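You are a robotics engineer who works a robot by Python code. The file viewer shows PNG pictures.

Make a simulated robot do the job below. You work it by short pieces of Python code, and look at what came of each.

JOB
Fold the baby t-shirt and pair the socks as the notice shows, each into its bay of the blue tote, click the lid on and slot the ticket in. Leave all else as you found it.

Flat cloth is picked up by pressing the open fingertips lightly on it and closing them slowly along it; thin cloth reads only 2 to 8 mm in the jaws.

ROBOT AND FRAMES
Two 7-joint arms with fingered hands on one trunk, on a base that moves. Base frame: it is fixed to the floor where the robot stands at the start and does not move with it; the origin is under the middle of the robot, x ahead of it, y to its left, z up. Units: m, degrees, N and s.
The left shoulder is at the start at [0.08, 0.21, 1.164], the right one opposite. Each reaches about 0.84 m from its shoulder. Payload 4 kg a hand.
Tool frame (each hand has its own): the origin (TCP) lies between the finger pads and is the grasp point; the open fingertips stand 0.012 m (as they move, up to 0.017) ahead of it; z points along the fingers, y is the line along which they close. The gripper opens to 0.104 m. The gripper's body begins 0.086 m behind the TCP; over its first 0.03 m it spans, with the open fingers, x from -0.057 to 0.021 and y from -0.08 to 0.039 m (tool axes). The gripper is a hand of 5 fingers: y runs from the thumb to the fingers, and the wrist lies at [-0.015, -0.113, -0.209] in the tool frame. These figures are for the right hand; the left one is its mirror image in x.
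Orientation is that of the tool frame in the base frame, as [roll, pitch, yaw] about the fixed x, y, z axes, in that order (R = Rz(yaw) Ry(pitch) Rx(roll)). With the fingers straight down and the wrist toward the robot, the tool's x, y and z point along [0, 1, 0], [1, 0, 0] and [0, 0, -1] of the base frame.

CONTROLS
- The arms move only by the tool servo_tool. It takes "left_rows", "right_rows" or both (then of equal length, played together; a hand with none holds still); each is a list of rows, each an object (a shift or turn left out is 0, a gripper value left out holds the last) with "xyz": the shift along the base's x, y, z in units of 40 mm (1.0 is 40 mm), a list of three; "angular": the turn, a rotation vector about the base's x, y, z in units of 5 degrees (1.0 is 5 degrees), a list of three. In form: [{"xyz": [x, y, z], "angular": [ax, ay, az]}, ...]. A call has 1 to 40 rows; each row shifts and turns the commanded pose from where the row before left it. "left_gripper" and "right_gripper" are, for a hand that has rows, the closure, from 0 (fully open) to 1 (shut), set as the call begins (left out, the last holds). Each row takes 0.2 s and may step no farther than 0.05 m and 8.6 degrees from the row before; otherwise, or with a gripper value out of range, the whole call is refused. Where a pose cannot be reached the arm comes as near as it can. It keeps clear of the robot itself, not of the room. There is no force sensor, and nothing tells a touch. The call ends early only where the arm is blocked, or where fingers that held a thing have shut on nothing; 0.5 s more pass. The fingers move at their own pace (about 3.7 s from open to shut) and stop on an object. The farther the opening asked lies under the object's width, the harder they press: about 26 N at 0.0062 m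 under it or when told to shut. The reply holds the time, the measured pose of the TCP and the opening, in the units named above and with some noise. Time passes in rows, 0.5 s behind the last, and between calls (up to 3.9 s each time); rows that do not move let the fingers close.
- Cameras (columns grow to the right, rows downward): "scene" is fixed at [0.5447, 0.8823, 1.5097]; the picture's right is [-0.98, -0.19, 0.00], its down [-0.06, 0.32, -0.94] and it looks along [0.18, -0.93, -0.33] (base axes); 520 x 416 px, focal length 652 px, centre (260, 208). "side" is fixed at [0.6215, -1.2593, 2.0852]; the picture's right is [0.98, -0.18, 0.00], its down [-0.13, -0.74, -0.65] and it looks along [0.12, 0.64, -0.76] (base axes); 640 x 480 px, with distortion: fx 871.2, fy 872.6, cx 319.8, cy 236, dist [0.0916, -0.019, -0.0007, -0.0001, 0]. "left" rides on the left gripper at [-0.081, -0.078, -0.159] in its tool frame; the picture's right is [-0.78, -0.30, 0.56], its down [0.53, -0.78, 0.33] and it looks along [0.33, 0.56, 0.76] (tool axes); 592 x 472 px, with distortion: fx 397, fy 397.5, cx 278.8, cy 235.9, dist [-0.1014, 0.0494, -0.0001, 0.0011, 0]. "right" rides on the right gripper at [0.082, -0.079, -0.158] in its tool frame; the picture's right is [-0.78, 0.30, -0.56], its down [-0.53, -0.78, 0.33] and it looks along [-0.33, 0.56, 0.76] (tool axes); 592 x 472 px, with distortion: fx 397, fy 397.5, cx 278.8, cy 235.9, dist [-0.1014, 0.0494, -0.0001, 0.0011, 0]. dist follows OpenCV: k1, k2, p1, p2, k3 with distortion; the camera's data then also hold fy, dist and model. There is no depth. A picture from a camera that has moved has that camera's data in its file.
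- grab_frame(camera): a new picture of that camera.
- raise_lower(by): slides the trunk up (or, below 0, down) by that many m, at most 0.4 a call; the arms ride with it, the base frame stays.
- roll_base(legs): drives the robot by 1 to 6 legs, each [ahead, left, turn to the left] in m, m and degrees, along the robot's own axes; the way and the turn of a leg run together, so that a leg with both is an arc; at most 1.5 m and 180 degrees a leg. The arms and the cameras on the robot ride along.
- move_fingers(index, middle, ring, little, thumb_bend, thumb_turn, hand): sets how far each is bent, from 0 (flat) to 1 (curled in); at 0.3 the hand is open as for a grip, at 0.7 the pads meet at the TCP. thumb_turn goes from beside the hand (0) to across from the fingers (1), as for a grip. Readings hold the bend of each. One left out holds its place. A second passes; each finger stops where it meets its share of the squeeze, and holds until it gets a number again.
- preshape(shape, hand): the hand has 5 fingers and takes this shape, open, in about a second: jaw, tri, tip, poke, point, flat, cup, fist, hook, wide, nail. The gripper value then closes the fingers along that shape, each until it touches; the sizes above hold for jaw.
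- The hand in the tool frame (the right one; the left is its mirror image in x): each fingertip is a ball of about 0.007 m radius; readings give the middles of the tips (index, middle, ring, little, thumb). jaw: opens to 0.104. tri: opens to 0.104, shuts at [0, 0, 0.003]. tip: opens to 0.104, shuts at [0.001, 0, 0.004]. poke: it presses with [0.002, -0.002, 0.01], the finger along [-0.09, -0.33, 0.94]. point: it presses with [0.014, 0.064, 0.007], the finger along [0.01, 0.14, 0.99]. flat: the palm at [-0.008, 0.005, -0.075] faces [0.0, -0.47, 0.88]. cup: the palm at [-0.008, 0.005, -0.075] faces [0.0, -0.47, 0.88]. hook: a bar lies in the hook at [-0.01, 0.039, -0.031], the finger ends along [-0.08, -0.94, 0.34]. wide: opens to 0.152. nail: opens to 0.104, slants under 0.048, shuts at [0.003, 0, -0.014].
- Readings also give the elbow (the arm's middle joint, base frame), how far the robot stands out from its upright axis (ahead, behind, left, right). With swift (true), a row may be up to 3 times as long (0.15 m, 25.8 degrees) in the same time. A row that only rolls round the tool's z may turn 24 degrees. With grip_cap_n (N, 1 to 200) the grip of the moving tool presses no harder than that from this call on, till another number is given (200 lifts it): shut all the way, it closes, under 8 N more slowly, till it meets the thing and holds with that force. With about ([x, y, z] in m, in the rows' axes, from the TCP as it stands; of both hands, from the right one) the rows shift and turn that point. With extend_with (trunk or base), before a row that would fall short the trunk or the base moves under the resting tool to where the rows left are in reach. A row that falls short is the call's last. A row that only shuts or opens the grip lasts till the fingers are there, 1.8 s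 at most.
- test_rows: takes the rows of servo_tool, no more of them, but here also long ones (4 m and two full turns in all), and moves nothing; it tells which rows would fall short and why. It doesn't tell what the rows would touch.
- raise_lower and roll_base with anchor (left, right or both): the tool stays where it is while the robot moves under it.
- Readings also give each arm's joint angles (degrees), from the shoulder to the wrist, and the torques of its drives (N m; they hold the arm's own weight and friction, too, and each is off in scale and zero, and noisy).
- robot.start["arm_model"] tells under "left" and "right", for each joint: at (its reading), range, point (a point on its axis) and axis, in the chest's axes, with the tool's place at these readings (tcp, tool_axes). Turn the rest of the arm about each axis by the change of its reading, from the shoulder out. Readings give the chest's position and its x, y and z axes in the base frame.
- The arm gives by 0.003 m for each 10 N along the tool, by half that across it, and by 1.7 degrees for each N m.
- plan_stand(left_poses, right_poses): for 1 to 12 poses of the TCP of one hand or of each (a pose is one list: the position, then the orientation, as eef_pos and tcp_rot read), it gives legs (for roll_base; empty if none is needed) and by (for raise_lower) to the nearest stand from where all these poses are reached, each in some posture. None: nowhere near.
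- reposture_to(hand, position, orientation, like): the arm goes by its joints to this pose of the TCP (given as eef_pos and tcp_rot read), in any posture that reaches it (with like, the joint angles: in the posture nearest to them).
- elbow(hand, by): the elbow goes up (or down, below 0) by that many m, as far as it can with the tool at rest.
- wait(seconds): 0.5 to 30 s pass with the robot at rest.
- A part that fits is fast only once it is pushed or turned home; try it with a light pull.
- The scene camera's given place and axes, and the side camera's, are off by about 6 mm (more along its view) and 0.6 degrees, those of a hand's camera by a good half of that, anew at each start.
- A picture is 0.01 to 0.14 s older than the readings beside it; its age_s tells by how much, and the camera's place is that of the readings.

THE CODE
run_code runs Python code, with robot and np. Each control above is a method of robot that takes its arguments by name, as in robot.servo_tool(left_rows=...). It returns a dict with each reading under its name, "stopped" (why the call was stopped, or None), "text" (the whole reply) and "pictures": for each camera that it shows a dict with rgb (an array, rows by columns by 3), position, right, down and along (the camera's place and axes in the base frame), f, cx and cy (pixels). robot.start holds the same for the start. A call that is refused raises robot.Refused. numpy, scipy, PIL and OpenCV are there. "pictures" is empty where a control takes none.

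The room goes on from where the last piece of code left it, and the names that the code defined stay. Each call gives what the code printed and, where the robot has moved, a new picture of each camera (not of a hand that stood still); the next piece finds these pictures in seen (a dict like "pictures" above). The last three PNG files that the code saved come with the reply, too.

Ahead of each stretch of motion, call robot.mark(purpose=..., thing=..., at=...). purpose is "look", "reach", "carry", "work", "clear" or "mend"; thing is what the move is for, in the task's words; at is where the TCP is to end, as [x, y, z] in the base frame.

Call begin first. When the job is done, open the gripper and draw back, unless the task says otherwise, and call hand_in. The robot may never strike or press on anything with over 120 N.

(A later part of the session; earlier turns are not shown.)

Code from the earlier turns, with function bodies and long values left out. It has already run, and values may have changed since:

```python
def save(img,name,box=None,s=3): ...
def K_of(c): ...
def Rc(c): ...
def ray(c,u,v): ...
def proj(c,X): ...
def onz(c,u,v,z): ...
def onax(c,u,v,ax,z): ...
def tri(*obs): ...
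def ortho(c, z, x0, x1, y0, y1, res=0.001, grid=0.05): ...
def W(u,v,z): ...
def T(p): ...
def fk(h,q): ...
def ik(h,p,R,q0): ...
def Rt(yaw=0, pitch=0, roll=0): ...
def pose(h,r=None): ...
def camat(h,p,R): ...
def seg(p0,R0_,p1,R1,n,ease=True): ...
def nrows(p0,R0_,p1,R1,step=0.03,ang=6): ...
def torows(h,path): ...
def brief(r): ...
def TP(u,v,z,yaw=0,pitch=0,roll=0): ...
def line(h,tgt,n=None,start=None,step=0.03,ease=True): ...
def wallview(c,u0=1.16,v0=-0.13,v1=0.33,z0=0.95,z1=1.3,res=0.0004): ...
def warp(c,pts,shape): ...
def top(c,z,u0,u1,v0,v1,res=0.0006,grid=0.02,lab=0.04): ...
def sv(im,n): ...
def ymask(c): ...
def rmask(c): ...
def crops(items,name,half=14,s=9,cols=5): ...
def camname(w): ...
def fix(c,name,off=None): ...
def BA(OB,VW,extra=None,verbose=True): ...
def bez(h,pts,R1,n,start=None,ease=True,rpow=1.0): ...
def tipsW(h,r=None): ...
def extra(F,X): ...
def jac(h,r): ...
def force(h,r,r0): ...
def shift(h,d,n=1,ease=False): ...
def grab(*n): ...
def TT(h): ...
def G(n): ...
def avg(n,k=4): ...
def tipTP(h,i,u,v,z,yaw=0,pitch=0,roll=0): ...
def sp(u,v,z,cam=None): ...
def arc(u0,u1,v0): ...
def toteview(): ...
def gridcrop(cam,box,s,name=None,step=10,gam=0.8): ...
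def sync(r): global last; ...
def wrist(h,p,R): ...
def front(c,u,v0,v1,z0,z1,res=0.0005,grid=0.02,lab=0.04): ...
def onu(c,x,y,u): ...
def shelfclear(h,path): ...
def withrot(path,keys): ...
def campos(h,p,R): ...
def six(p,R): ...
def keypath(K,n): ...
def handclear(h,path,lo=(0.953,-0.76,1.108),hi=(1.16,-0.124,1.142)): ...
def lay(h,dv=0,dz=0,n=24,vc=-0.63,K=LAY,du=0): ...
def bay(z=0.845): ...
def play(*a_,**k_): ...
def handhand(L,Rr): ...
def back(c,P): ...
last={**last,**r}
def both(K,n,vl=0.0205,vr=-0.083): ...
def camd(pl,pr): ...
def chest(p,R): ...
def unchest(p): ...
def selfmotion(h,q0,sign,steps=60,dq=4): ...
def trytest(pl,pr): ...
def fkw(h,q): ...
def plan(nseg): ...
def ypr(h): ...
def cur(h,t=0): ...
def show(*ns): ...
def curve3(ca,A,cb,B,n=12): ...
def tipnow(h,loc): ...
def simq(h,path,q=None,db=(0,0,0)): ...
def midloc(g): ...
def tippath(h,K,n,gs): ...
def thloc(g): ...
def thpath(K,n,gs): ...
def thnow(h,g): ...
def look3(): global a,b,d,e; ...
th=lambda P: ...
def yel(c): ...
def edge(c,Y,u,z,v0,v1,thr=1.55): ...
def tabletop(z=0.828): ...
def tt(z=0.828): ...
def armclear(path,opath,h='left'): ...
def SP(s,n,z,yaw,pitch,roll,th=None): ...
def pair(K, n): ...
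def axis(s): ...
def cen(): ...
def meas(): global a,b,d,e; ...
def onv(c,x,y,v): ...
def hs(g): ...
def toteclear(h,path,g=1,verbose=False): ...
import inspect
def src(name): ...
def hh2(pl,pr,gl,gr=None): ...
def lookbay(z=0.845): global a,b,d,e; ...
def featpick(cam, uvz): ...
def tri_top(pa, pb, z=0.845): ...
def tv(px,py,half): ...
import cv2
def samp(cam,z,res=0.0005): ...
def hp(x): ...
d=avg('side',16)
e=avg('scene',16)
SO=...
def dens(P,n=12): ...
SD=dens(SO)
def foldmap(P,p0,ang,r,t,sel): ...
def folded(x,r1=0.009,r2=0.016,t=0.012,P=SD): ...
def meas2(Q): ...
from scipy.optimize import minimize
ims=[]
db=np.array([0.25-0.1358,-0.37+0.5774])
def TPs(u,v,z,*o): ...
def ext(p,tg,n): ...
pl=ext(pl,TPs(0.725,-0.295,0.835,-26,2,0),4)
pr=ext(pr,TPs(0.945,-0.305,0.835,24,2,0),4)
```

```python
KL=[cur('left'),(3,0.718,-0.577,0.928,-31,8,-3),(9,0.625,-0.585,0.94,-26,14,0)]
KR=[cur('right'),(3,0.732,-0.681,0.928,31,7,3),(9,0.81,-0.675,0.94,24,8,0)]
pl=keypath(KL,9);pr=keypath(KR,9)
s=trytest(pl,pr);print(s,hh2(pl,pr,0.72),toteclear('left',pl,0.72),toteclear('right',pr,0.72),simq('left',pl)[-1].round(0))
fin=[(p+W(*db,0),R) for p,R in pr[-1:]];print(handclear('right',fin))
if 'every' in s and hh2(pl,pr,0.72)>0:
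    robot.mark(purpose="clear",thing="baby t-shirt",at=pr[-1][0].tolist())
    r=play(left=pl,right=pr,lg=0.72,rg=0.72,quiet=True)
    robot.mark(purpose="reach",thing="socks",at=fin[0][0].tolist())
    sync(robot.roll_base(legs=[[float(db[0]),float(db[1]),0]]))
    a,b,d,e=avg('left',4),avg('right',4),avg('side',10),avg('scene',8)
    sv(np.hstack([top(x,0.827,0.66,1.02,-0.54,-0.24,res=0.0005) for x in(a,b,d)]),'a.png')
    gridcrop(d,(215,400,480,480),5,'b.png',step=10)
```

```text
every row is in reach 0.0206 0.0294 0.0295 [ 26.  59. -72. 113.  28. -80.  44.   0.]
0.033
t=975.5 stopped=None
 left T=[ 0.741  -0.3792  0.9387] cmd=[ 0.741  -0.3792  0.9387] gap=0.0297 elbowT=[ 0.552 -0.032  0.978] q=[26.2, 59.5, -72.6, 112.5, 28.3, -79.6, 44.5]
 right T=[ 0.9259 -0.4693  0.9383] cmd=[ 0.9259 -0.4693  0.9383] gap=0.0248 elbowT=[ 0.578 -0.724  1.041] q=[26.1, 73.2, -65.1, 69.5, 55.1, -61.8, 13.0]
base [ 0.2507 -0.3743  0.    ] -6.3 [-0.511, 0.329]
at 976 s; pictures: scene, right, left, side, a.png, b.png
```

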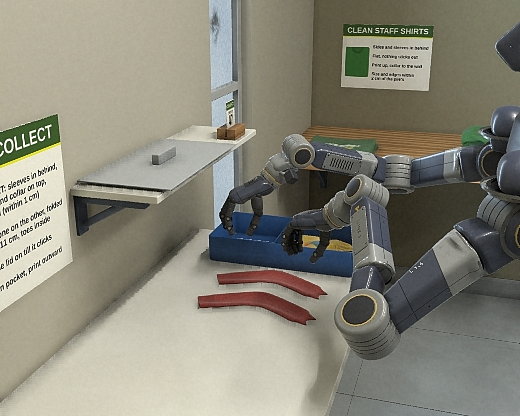

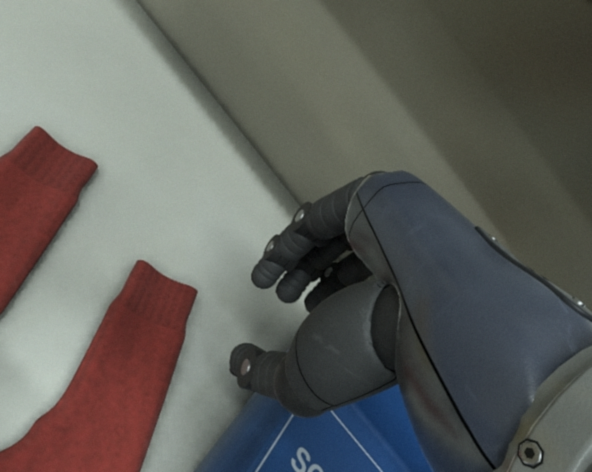

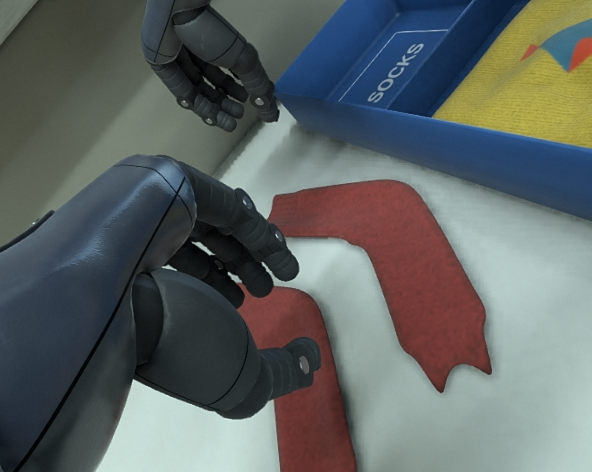

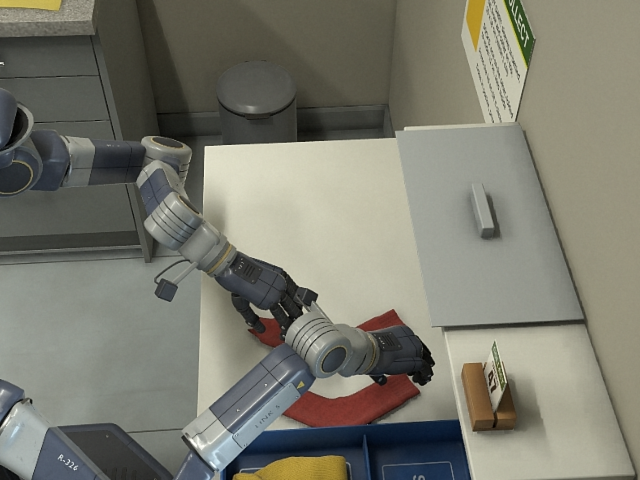

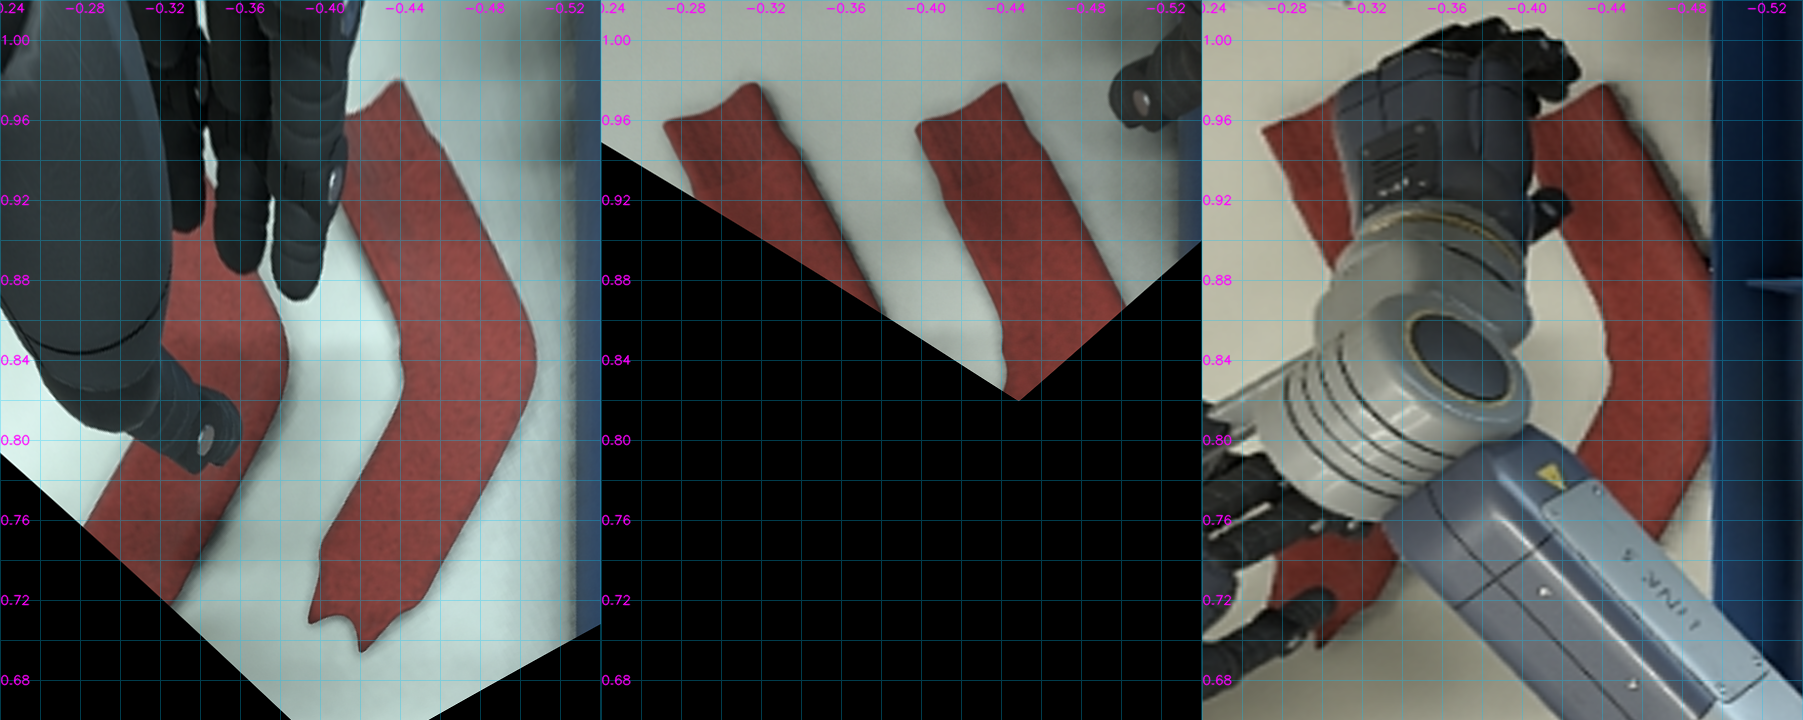

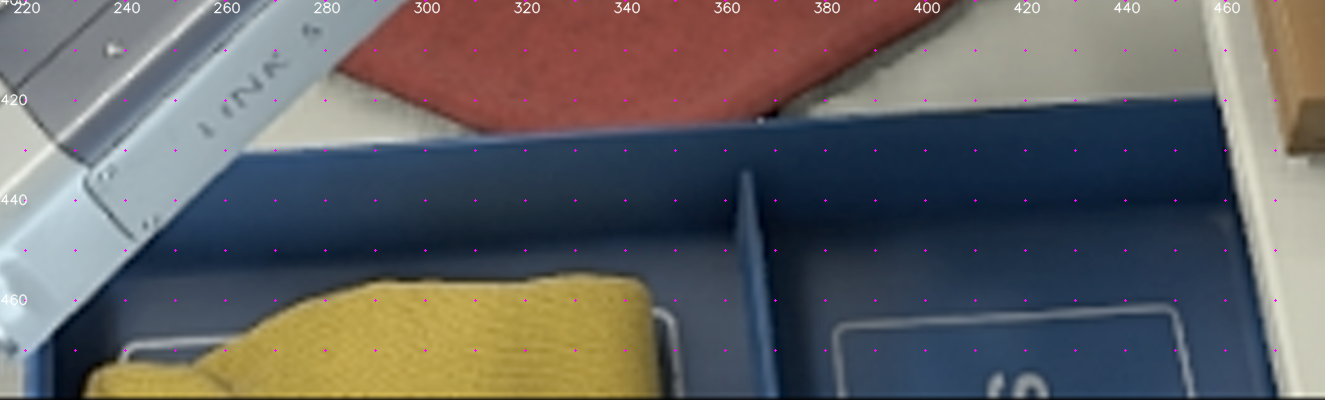

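```python
def dirv(y):return np.array([np.cos(np.radians(y)),np.sin(np.radians(y))])
gL=np.array([0.7365,-0.4335]);gR=np.array([0.9345,-0.4283]);zP=0.833
KL=[cur('left'),(5,0.735,-0.426,0.875,-27,5,-1),(8,*gL,0.845,-27,2,-2),(10,*gL,zP,-27,2,-2)]
KR=[cur('right'),(5,0.934,-0.434,0.875,25,3,1),(8,*gR,0.845,25,2,2),(10,*gR,zP,25,2,2)]
pl=keypath(KL,10);pr=keypath(KR,10)
gL2=gL+0.0135*dirv(-27);gR2=gR-0.0135*dirv(25)
pl2=line('left',TP(*gL2,zP,-27,2,-2),n=6,start=pl[-1],ease=False);pr2=line('right',TP(*gR2,zP,25,2,2),n=6,start=pr[-1],ease=False)
s=trytest(pl+pl2,pr+pr2);print(s,hh2(pl+pl2,pr+pr2,0.72),handclear('right',pr+pr2))
def looksock(z=0.827,u0=0.66,u1=1.0,v0=-0.54,v1=-0.24):
    global a,b,d,e
    a,b,d,e=avg('left',4),avg('right',4),avg('side',8),avg('scene',8)
    sv(np.hstack([top(x,z,u0,u1,v0,v1,res=(v1-v0)/600) for x in(a,b,d)]),'a.png')
    gridcrop(e,(185,235,345,335),8,'b.png',step=10)
ref=dict(last)
if 'every' in s and hh2(pl+pl2,pr+pr2,0.72)>0.005 and handclear('right',pr)>0.01:
    robot.mark(purpose="reach",thing="socks",at=pr2[-1][0].tolist())
    r=play(left=pl,right=pr)
    for h in('left','right'):print(h,force(h,r,ref).round(1),T(tipsW(h)).round(3).tolist())
    looksock()
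```

```text
every row is in reach 0.0166 0.032
t=978.0 stopped=None
 left T=[ 0.7364 -0.4342  0.8336] cmd=[ 0.7365 -0.4335  0.833 ] gap=0.0297 elbowT=[ 0.557 -0.081  0.956] q=[15.1, 54.1, -76.6, 95.1, 28.3, -74.0, 45.2]
 right T=[ 0.9342 -0.4288  0.8341] cmd=[ 0.9345 -0.4283  0.833 ] gap=0.0251 elbowT=[ 0.589 -0.676  1.013] q=[16.0, 67.4, -68.0, 54.1, 54.8, -54.1, 9.6]
left [ 0.5 -0.6 -0.7] [[0.752, -0.45, 0.83], [0.76, -0.434, 0.83], [0.769, -0.42, 0.834], [0.777, -0.407, 0.845], [0.717, -0.424, 0.829]]
right [ 0.3 -0.6  2.1] [[0.951, -0.414, 0.83], [0.959, -0.429, 0.83], [0.966, -0.443, 0.833], [0.974, -0.457, 0.846], [0.915, -0.438, 0.83]]
at 978 s; pictures: scene, right, left, side, a.png, b.png
```

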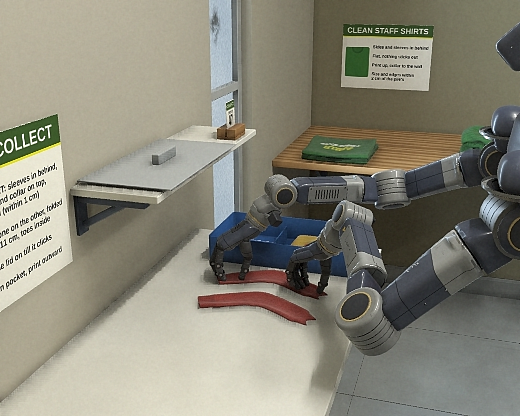

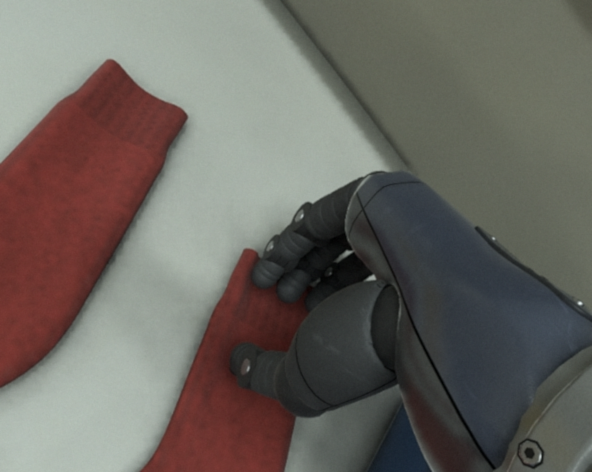

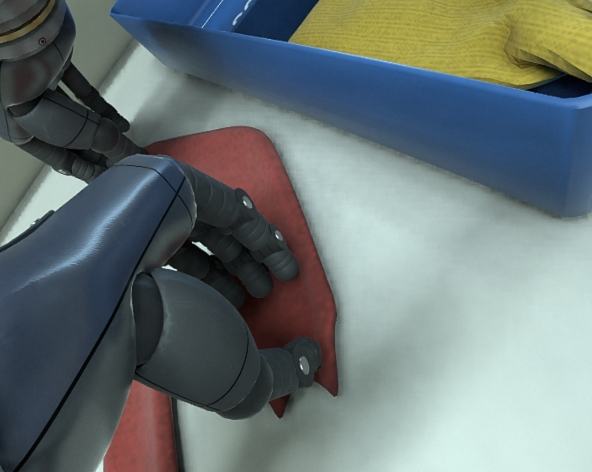

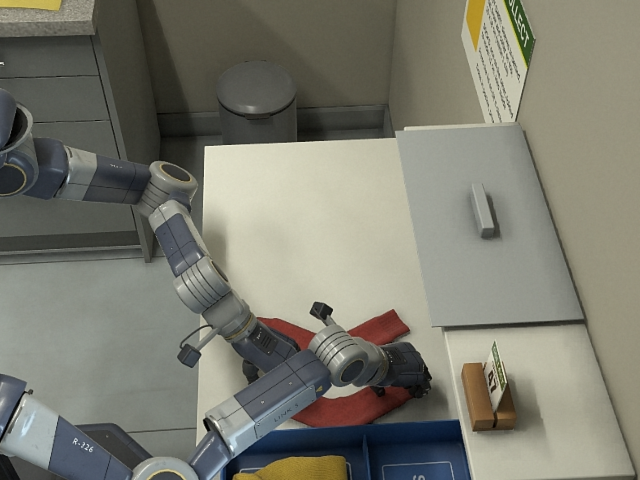

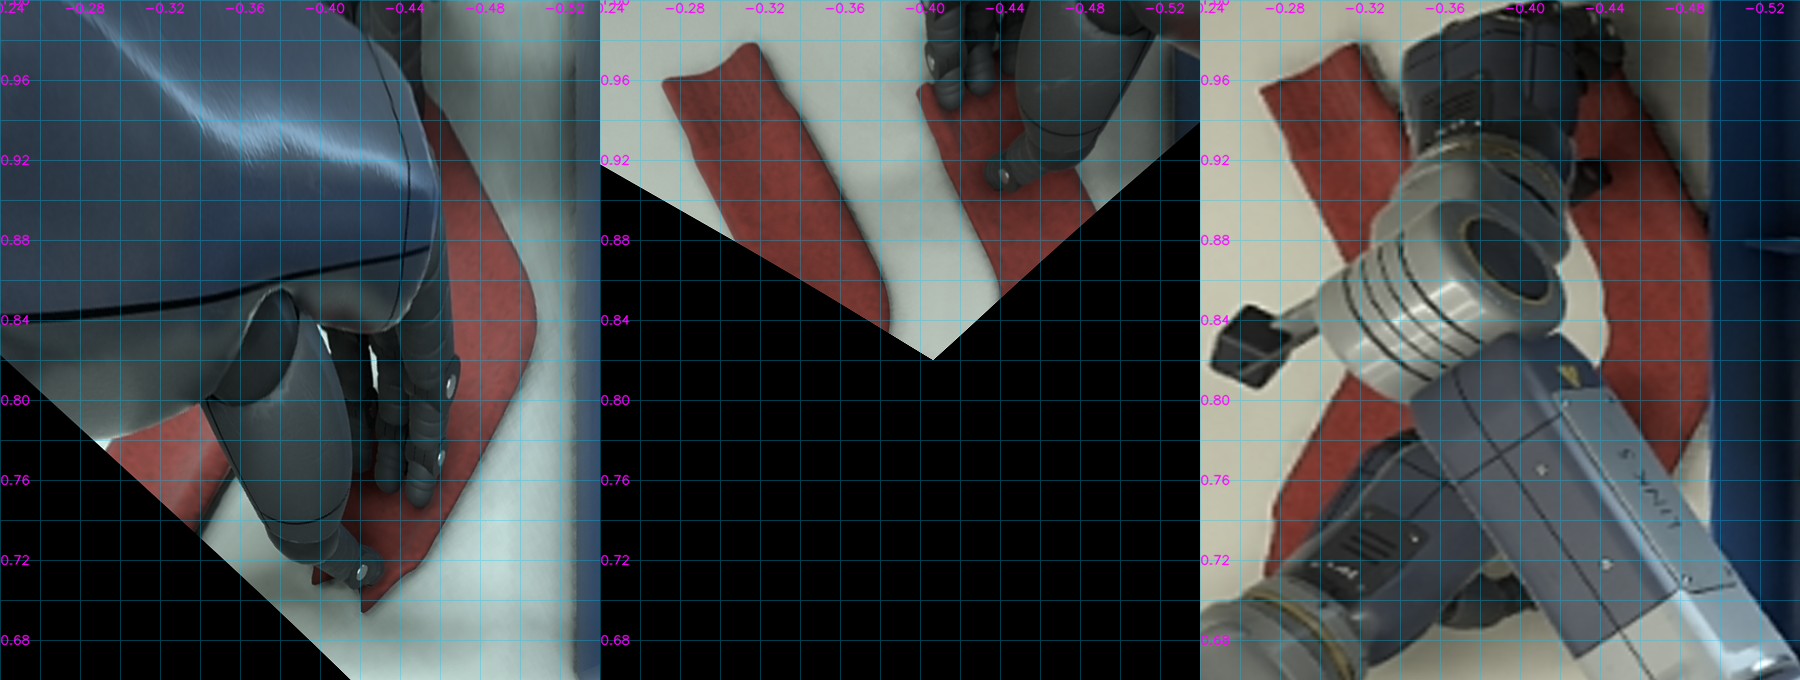

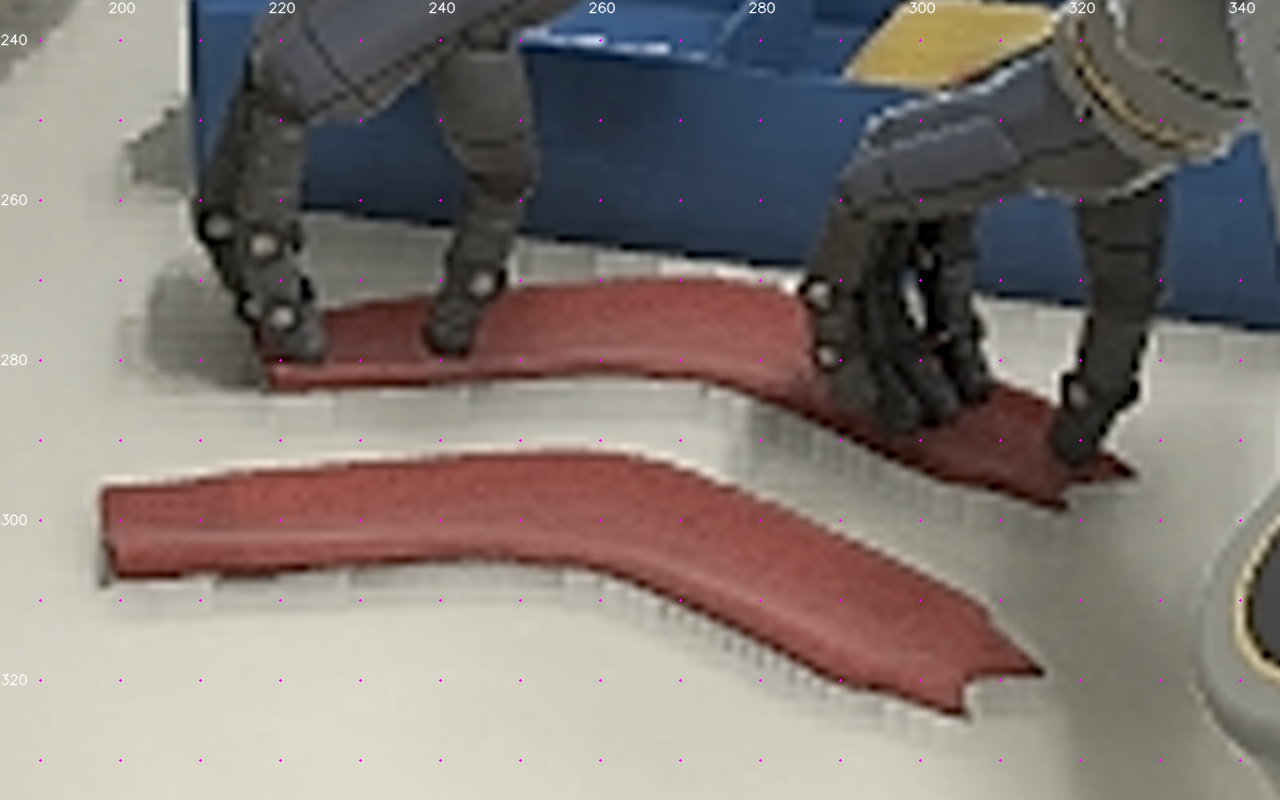

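```python
zP=0.831
pl2=keypath([cur('left'),(1,*(gL+0.001*dirv(-27)),zP,-27,2,-2),(6,*gL2,zP,-27,2,-2),(8,*gL2,zP,-27,2,-2)],8)
pr2=keypath([cur('right'),(1,*(gR-0.001*dirv(25)),zP,25,2,2),(6,*gR2,zP,25,2,2),(8,*gR2,zP,25,2,2)],8)
r=play(left=pl2,right=pr2,lg=1,rg=1)
looksock()
```

```text
t=980.1 stopped=None
 left T=[ 0.7482 -0.44    0.8341] cmd=[ 0.7485 -0.4396  0.831 ] gap=0.0 elbowT=[ 0.563 -0.087  0.96 ] q=[13.3, 55.0, -75.3, 91.9, 29.0, -72.8, 44.3]
 right T=[ 0.9224 -0.4344  0.8337] cmd=[ 0.9223 -0.434   0.831 ] gap=0.0 elbowT=[ 0.581 -0.687  1.007] q=[18.7, 65.9, -68.5, 58.5, 53.2, -55.0, 11.2]
at 981 s; pictures: scene, right, left, side, a.png, b.png
```

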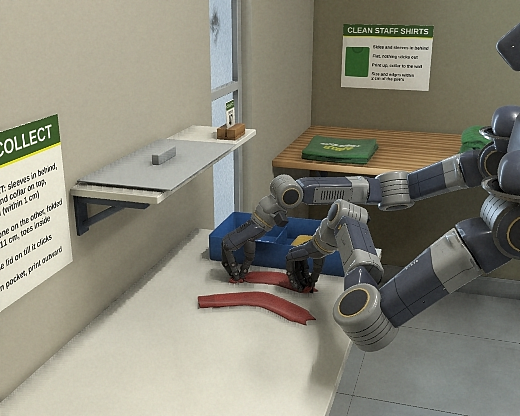

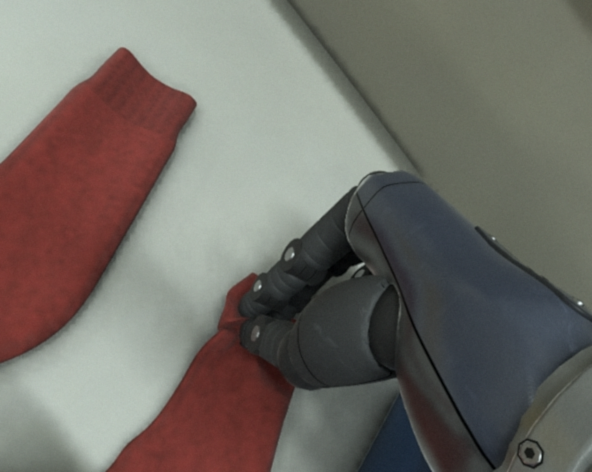

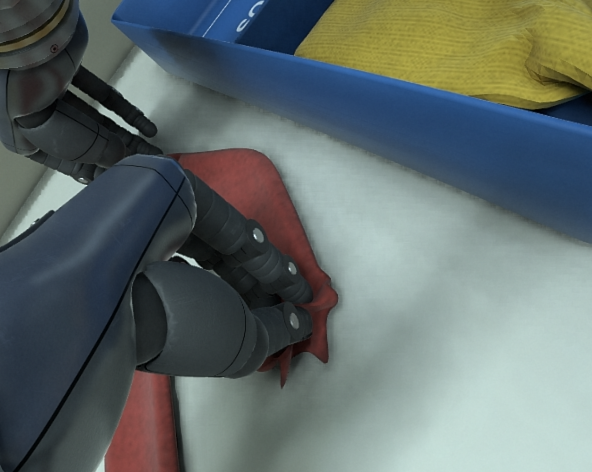

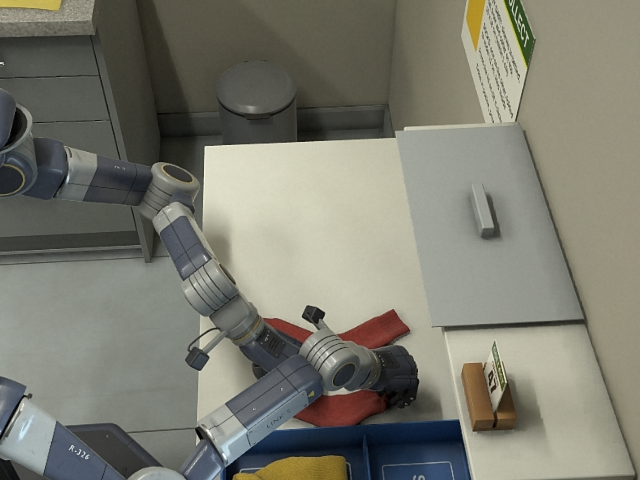

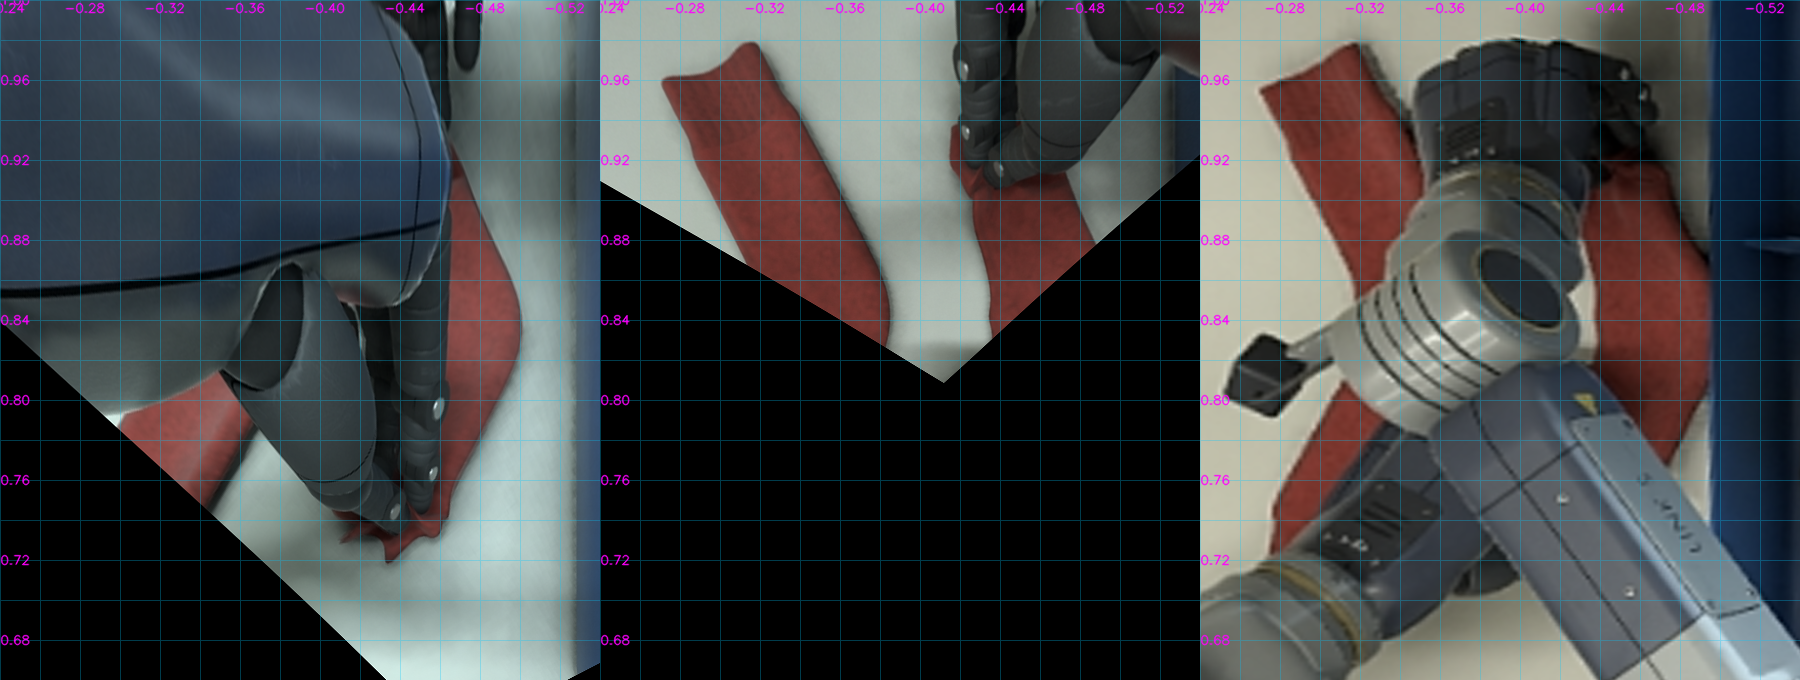

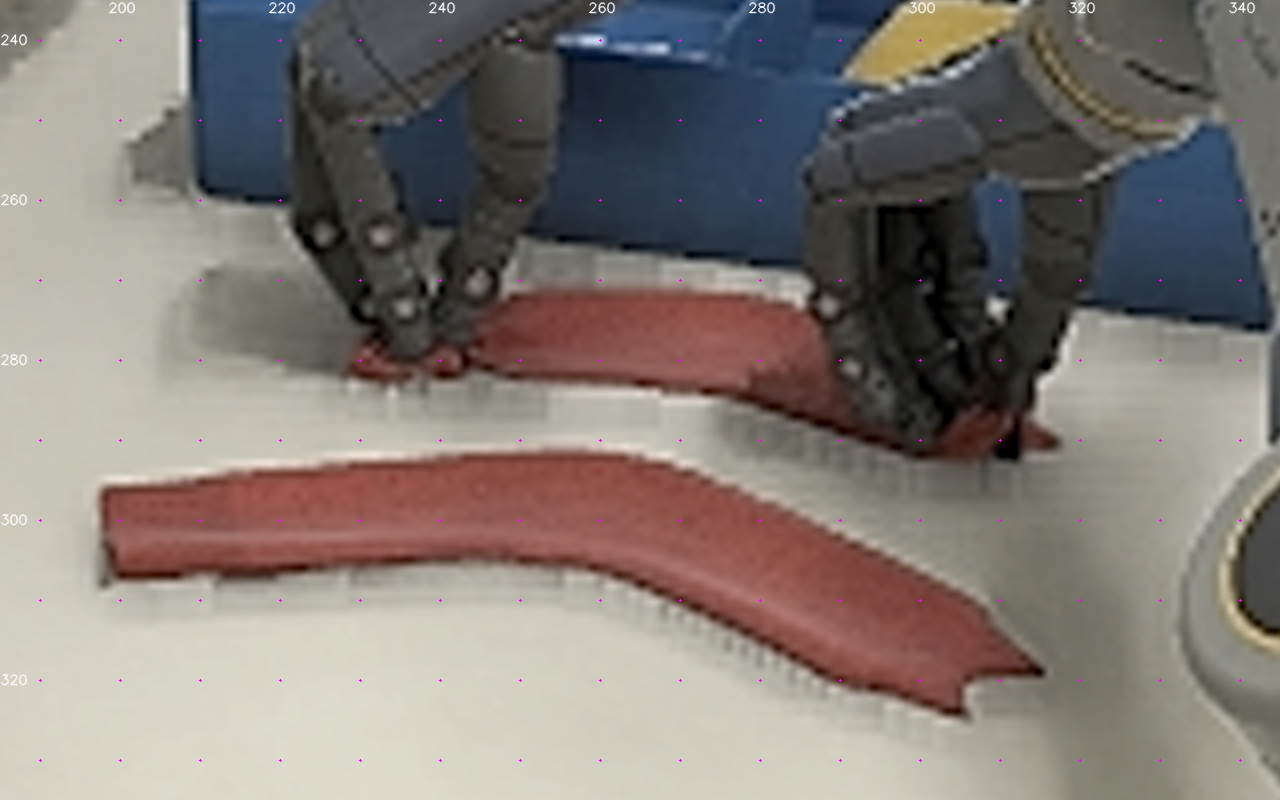

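```python
KL=[cur('left'),(2,0.7495,-0.438,0.850,-27,3,-2),(5,0.752,-0.41,0.885,-27,4,-2),(9,0.752,-0.335,0.888,-27,4,-2),(12,0.752,-0.318,0.874,-27,3,-2)]
KR=[cur('right'),(2,0.9213,-0.4325,0.850,25,3,2),(5,0.919,-0.4045,0.885,25,5,2),(9,0.919,-0.329,0.888,25,5,2),(12,0.919,-0.312,0.874,25,4,2)]
pl=keypath(KL,12);pr=keypath(KR,12)
s=trytest(pl,pr);print(s,hh2(pl,pr,1),handclear('right',pr))
if 'every' in s and hh2(pl,pr,1)>0.005 and handclear('right',pr)>0.01:
    robot.mark(purpose="carry",thing="socks",at=W(0.92,-0.309,0.84).tolist())
    r=play(left=pl,right=pr);looksock(0.83,0.66,1.0,-0.47,-0.21)
```

```text
every row is in reach 0.0071 0.058
t=984.1 stopped=None
 left T=[ 0.7524 -0.3184  0.8744] cmd=[ 0.752 -0.318  0.874] gap=0.0 elbowT=[ 0.514 -0.     0.961] q=[37.0, 55.3, -74.8, 105.2, 39.9, -74.9, 30.0]
 right T=[ 0.9185 -0.3122  0.875 ] cmd=[ 0.919 -0.312  0.874] gap=0.0 elbowT=[ 0.613 -0.613  1.037] q=[2.4, 72.1, -67.8, 53.0, 48.1, -56.7, 24.9]
at 987 s; pictures: scene, right, left, side, a.png, b.png
```

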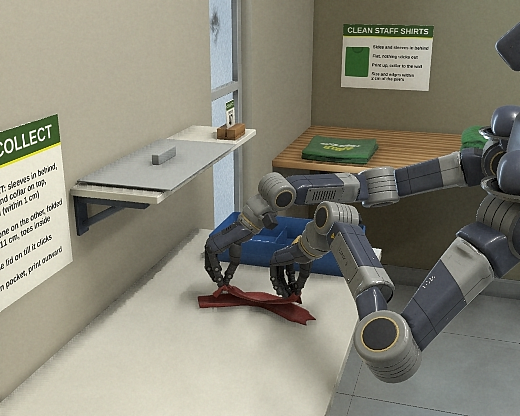

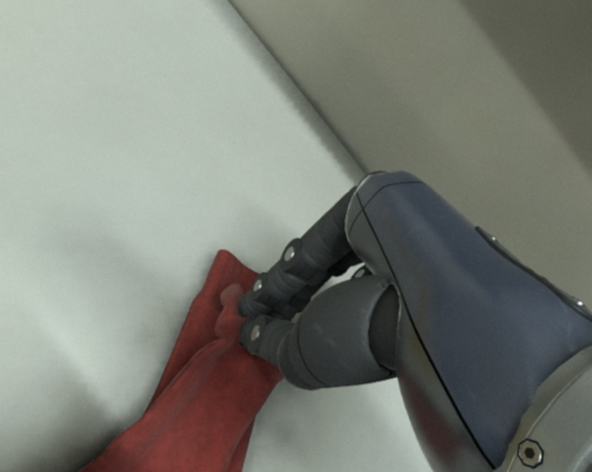

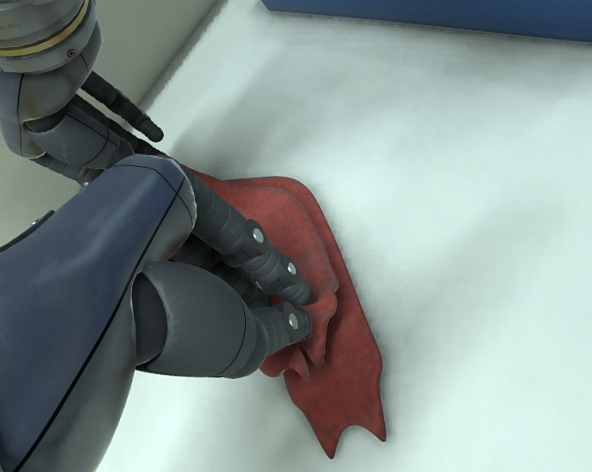

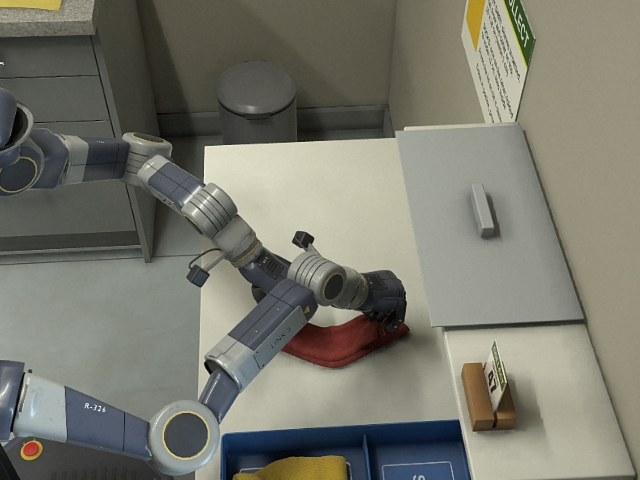

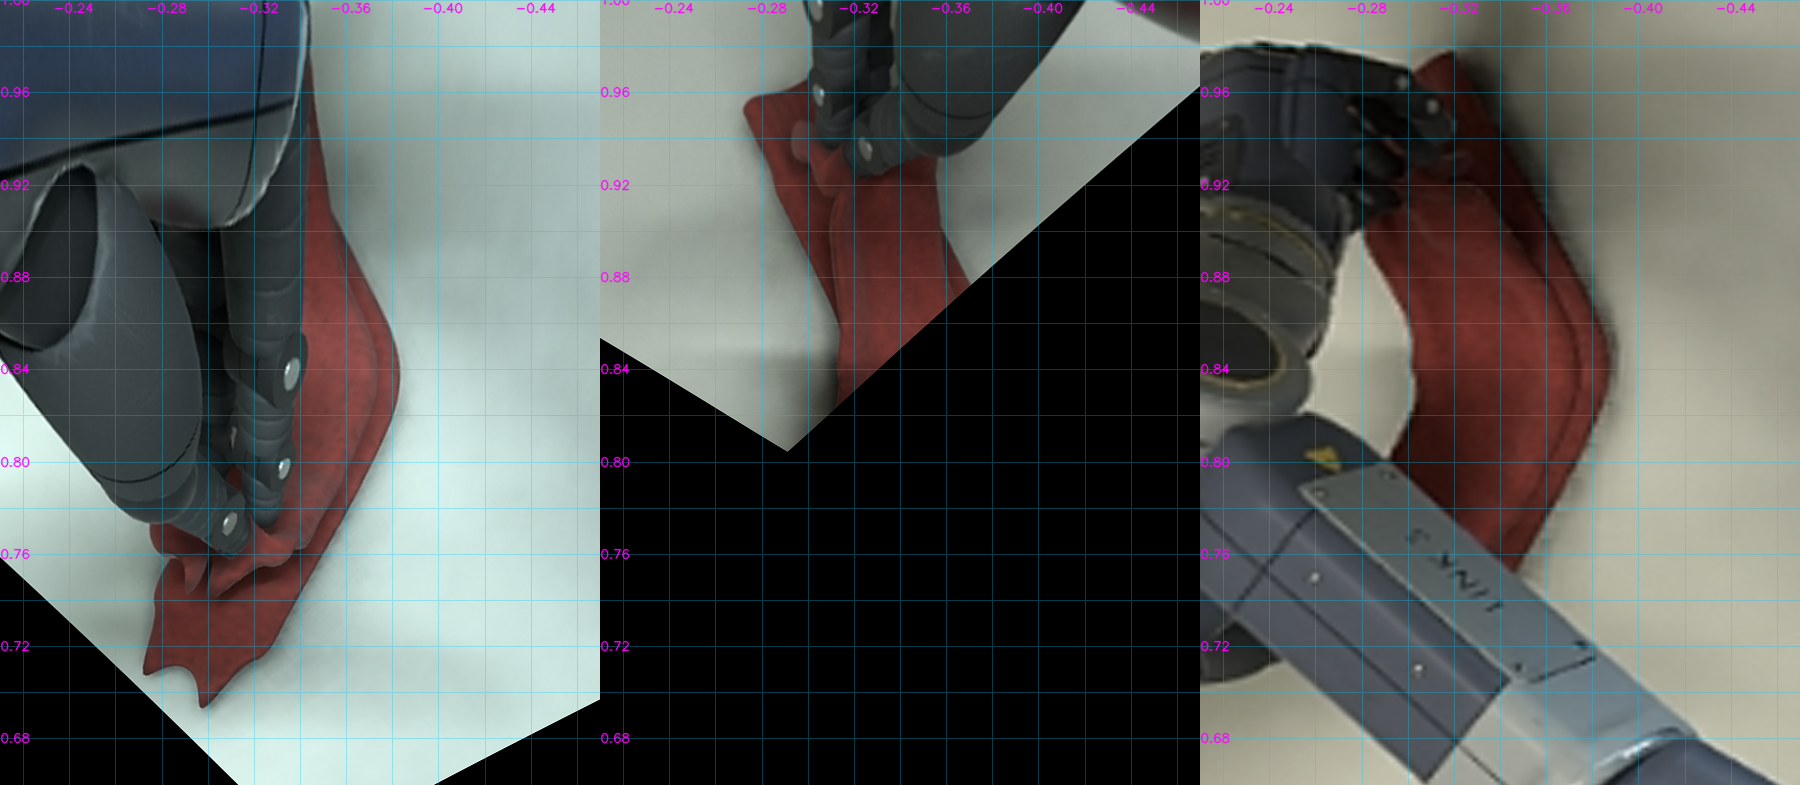

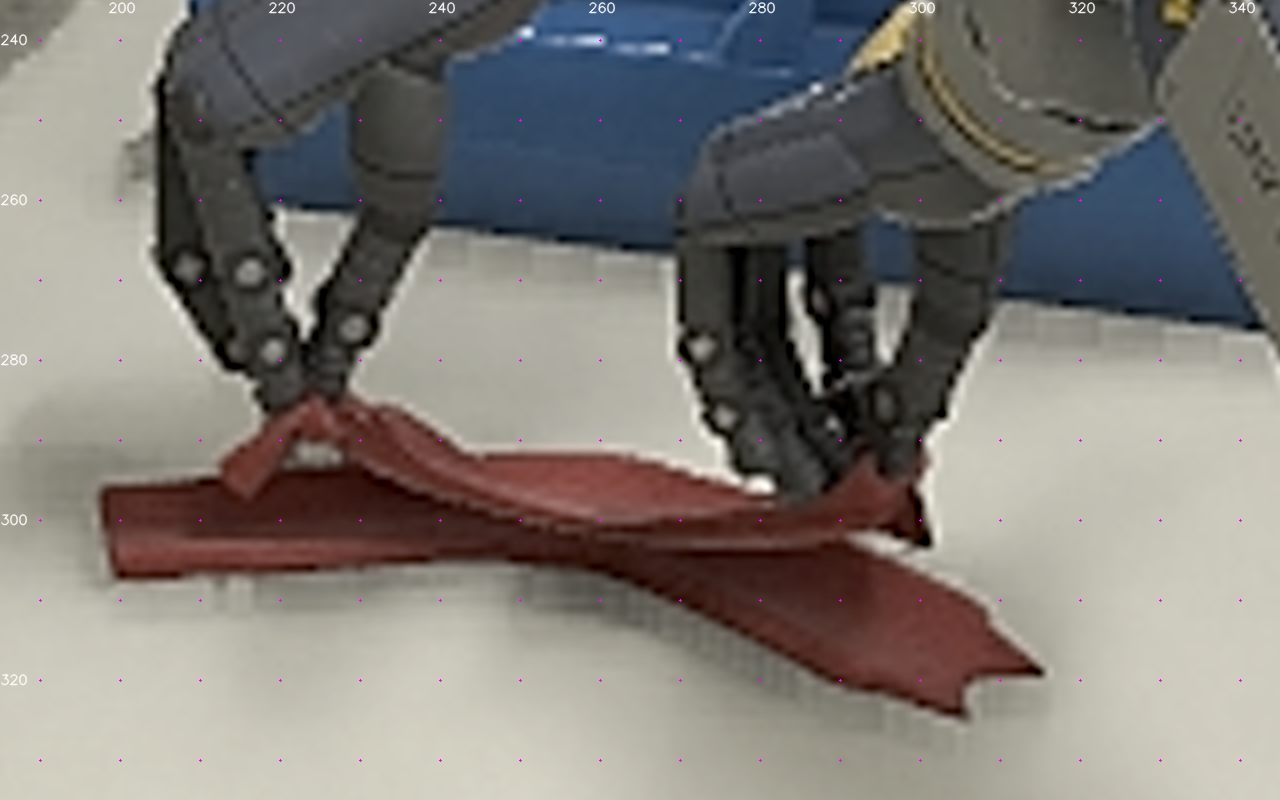

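```python
eL=np.array([0.7505,-0.3175]);eR=np.array([0.920,-0.312])
pl=line('left',TP(*eL,0.8405,-27,2,-2),n=5);pr=line('right',TP(*eR,0.8405,25,2,2),n=5)
oL=eL-0.018*dirv(-27);oR=eR+0.018*dirv(25)
pl2=keypath([(0,*eL,0.8405,-27,2,-2),(1,*eL,0.840,-27,2,-2),(7,*oL,0.840,-27,2,-2),(9,*oL,0.852,-27,2,-2)],9)
pr2=keypath([(0,*eR,0.8405,25,2,2),(1,*eR,0.840,25,2,2),(7,*oR,0.840,25,2,2),(9,*oR,0.852,25,2,2)],9)
s=trytest(pl+pl2,pr+pr2);print(s)
if 'every' in s:
    r=play(left=pl,right=pr,quiet=True)
    robot.mark(purpose="clear",thing="socks",at=pr2[-1][0].tolist())
    r=play(left=pl2,right=pr2,lg=0.65,rg=0.65);looksock(0.832,0.66,1.0,-0.47,-0.21)
```

```text
every row is in reach
t=996.0 stopped=None
 left T=[ 0.7343 -0.3099  0.8525] cmd=[ 0.7345 -0.3093  0.852 ] gap=0.0359 elbowT=[0.494 0.006 0.947] q=[41.0, 51.9, -78.7, 107.7, 37.5, -74.5, 29.4]
 right T=[ 0.9358 -0.3054  0.8524] cmd=[ 0.9363 -0.3044  0.852 ] gap=0.0381 elbowT=[ 0.615 -0.584  1.039] q=[-3.5, 72.8, -65.6, 40.9, 50.8, -54.0, 19.0]
at 996 s; pictures: scene, right, left, side, a.png, b.png
```

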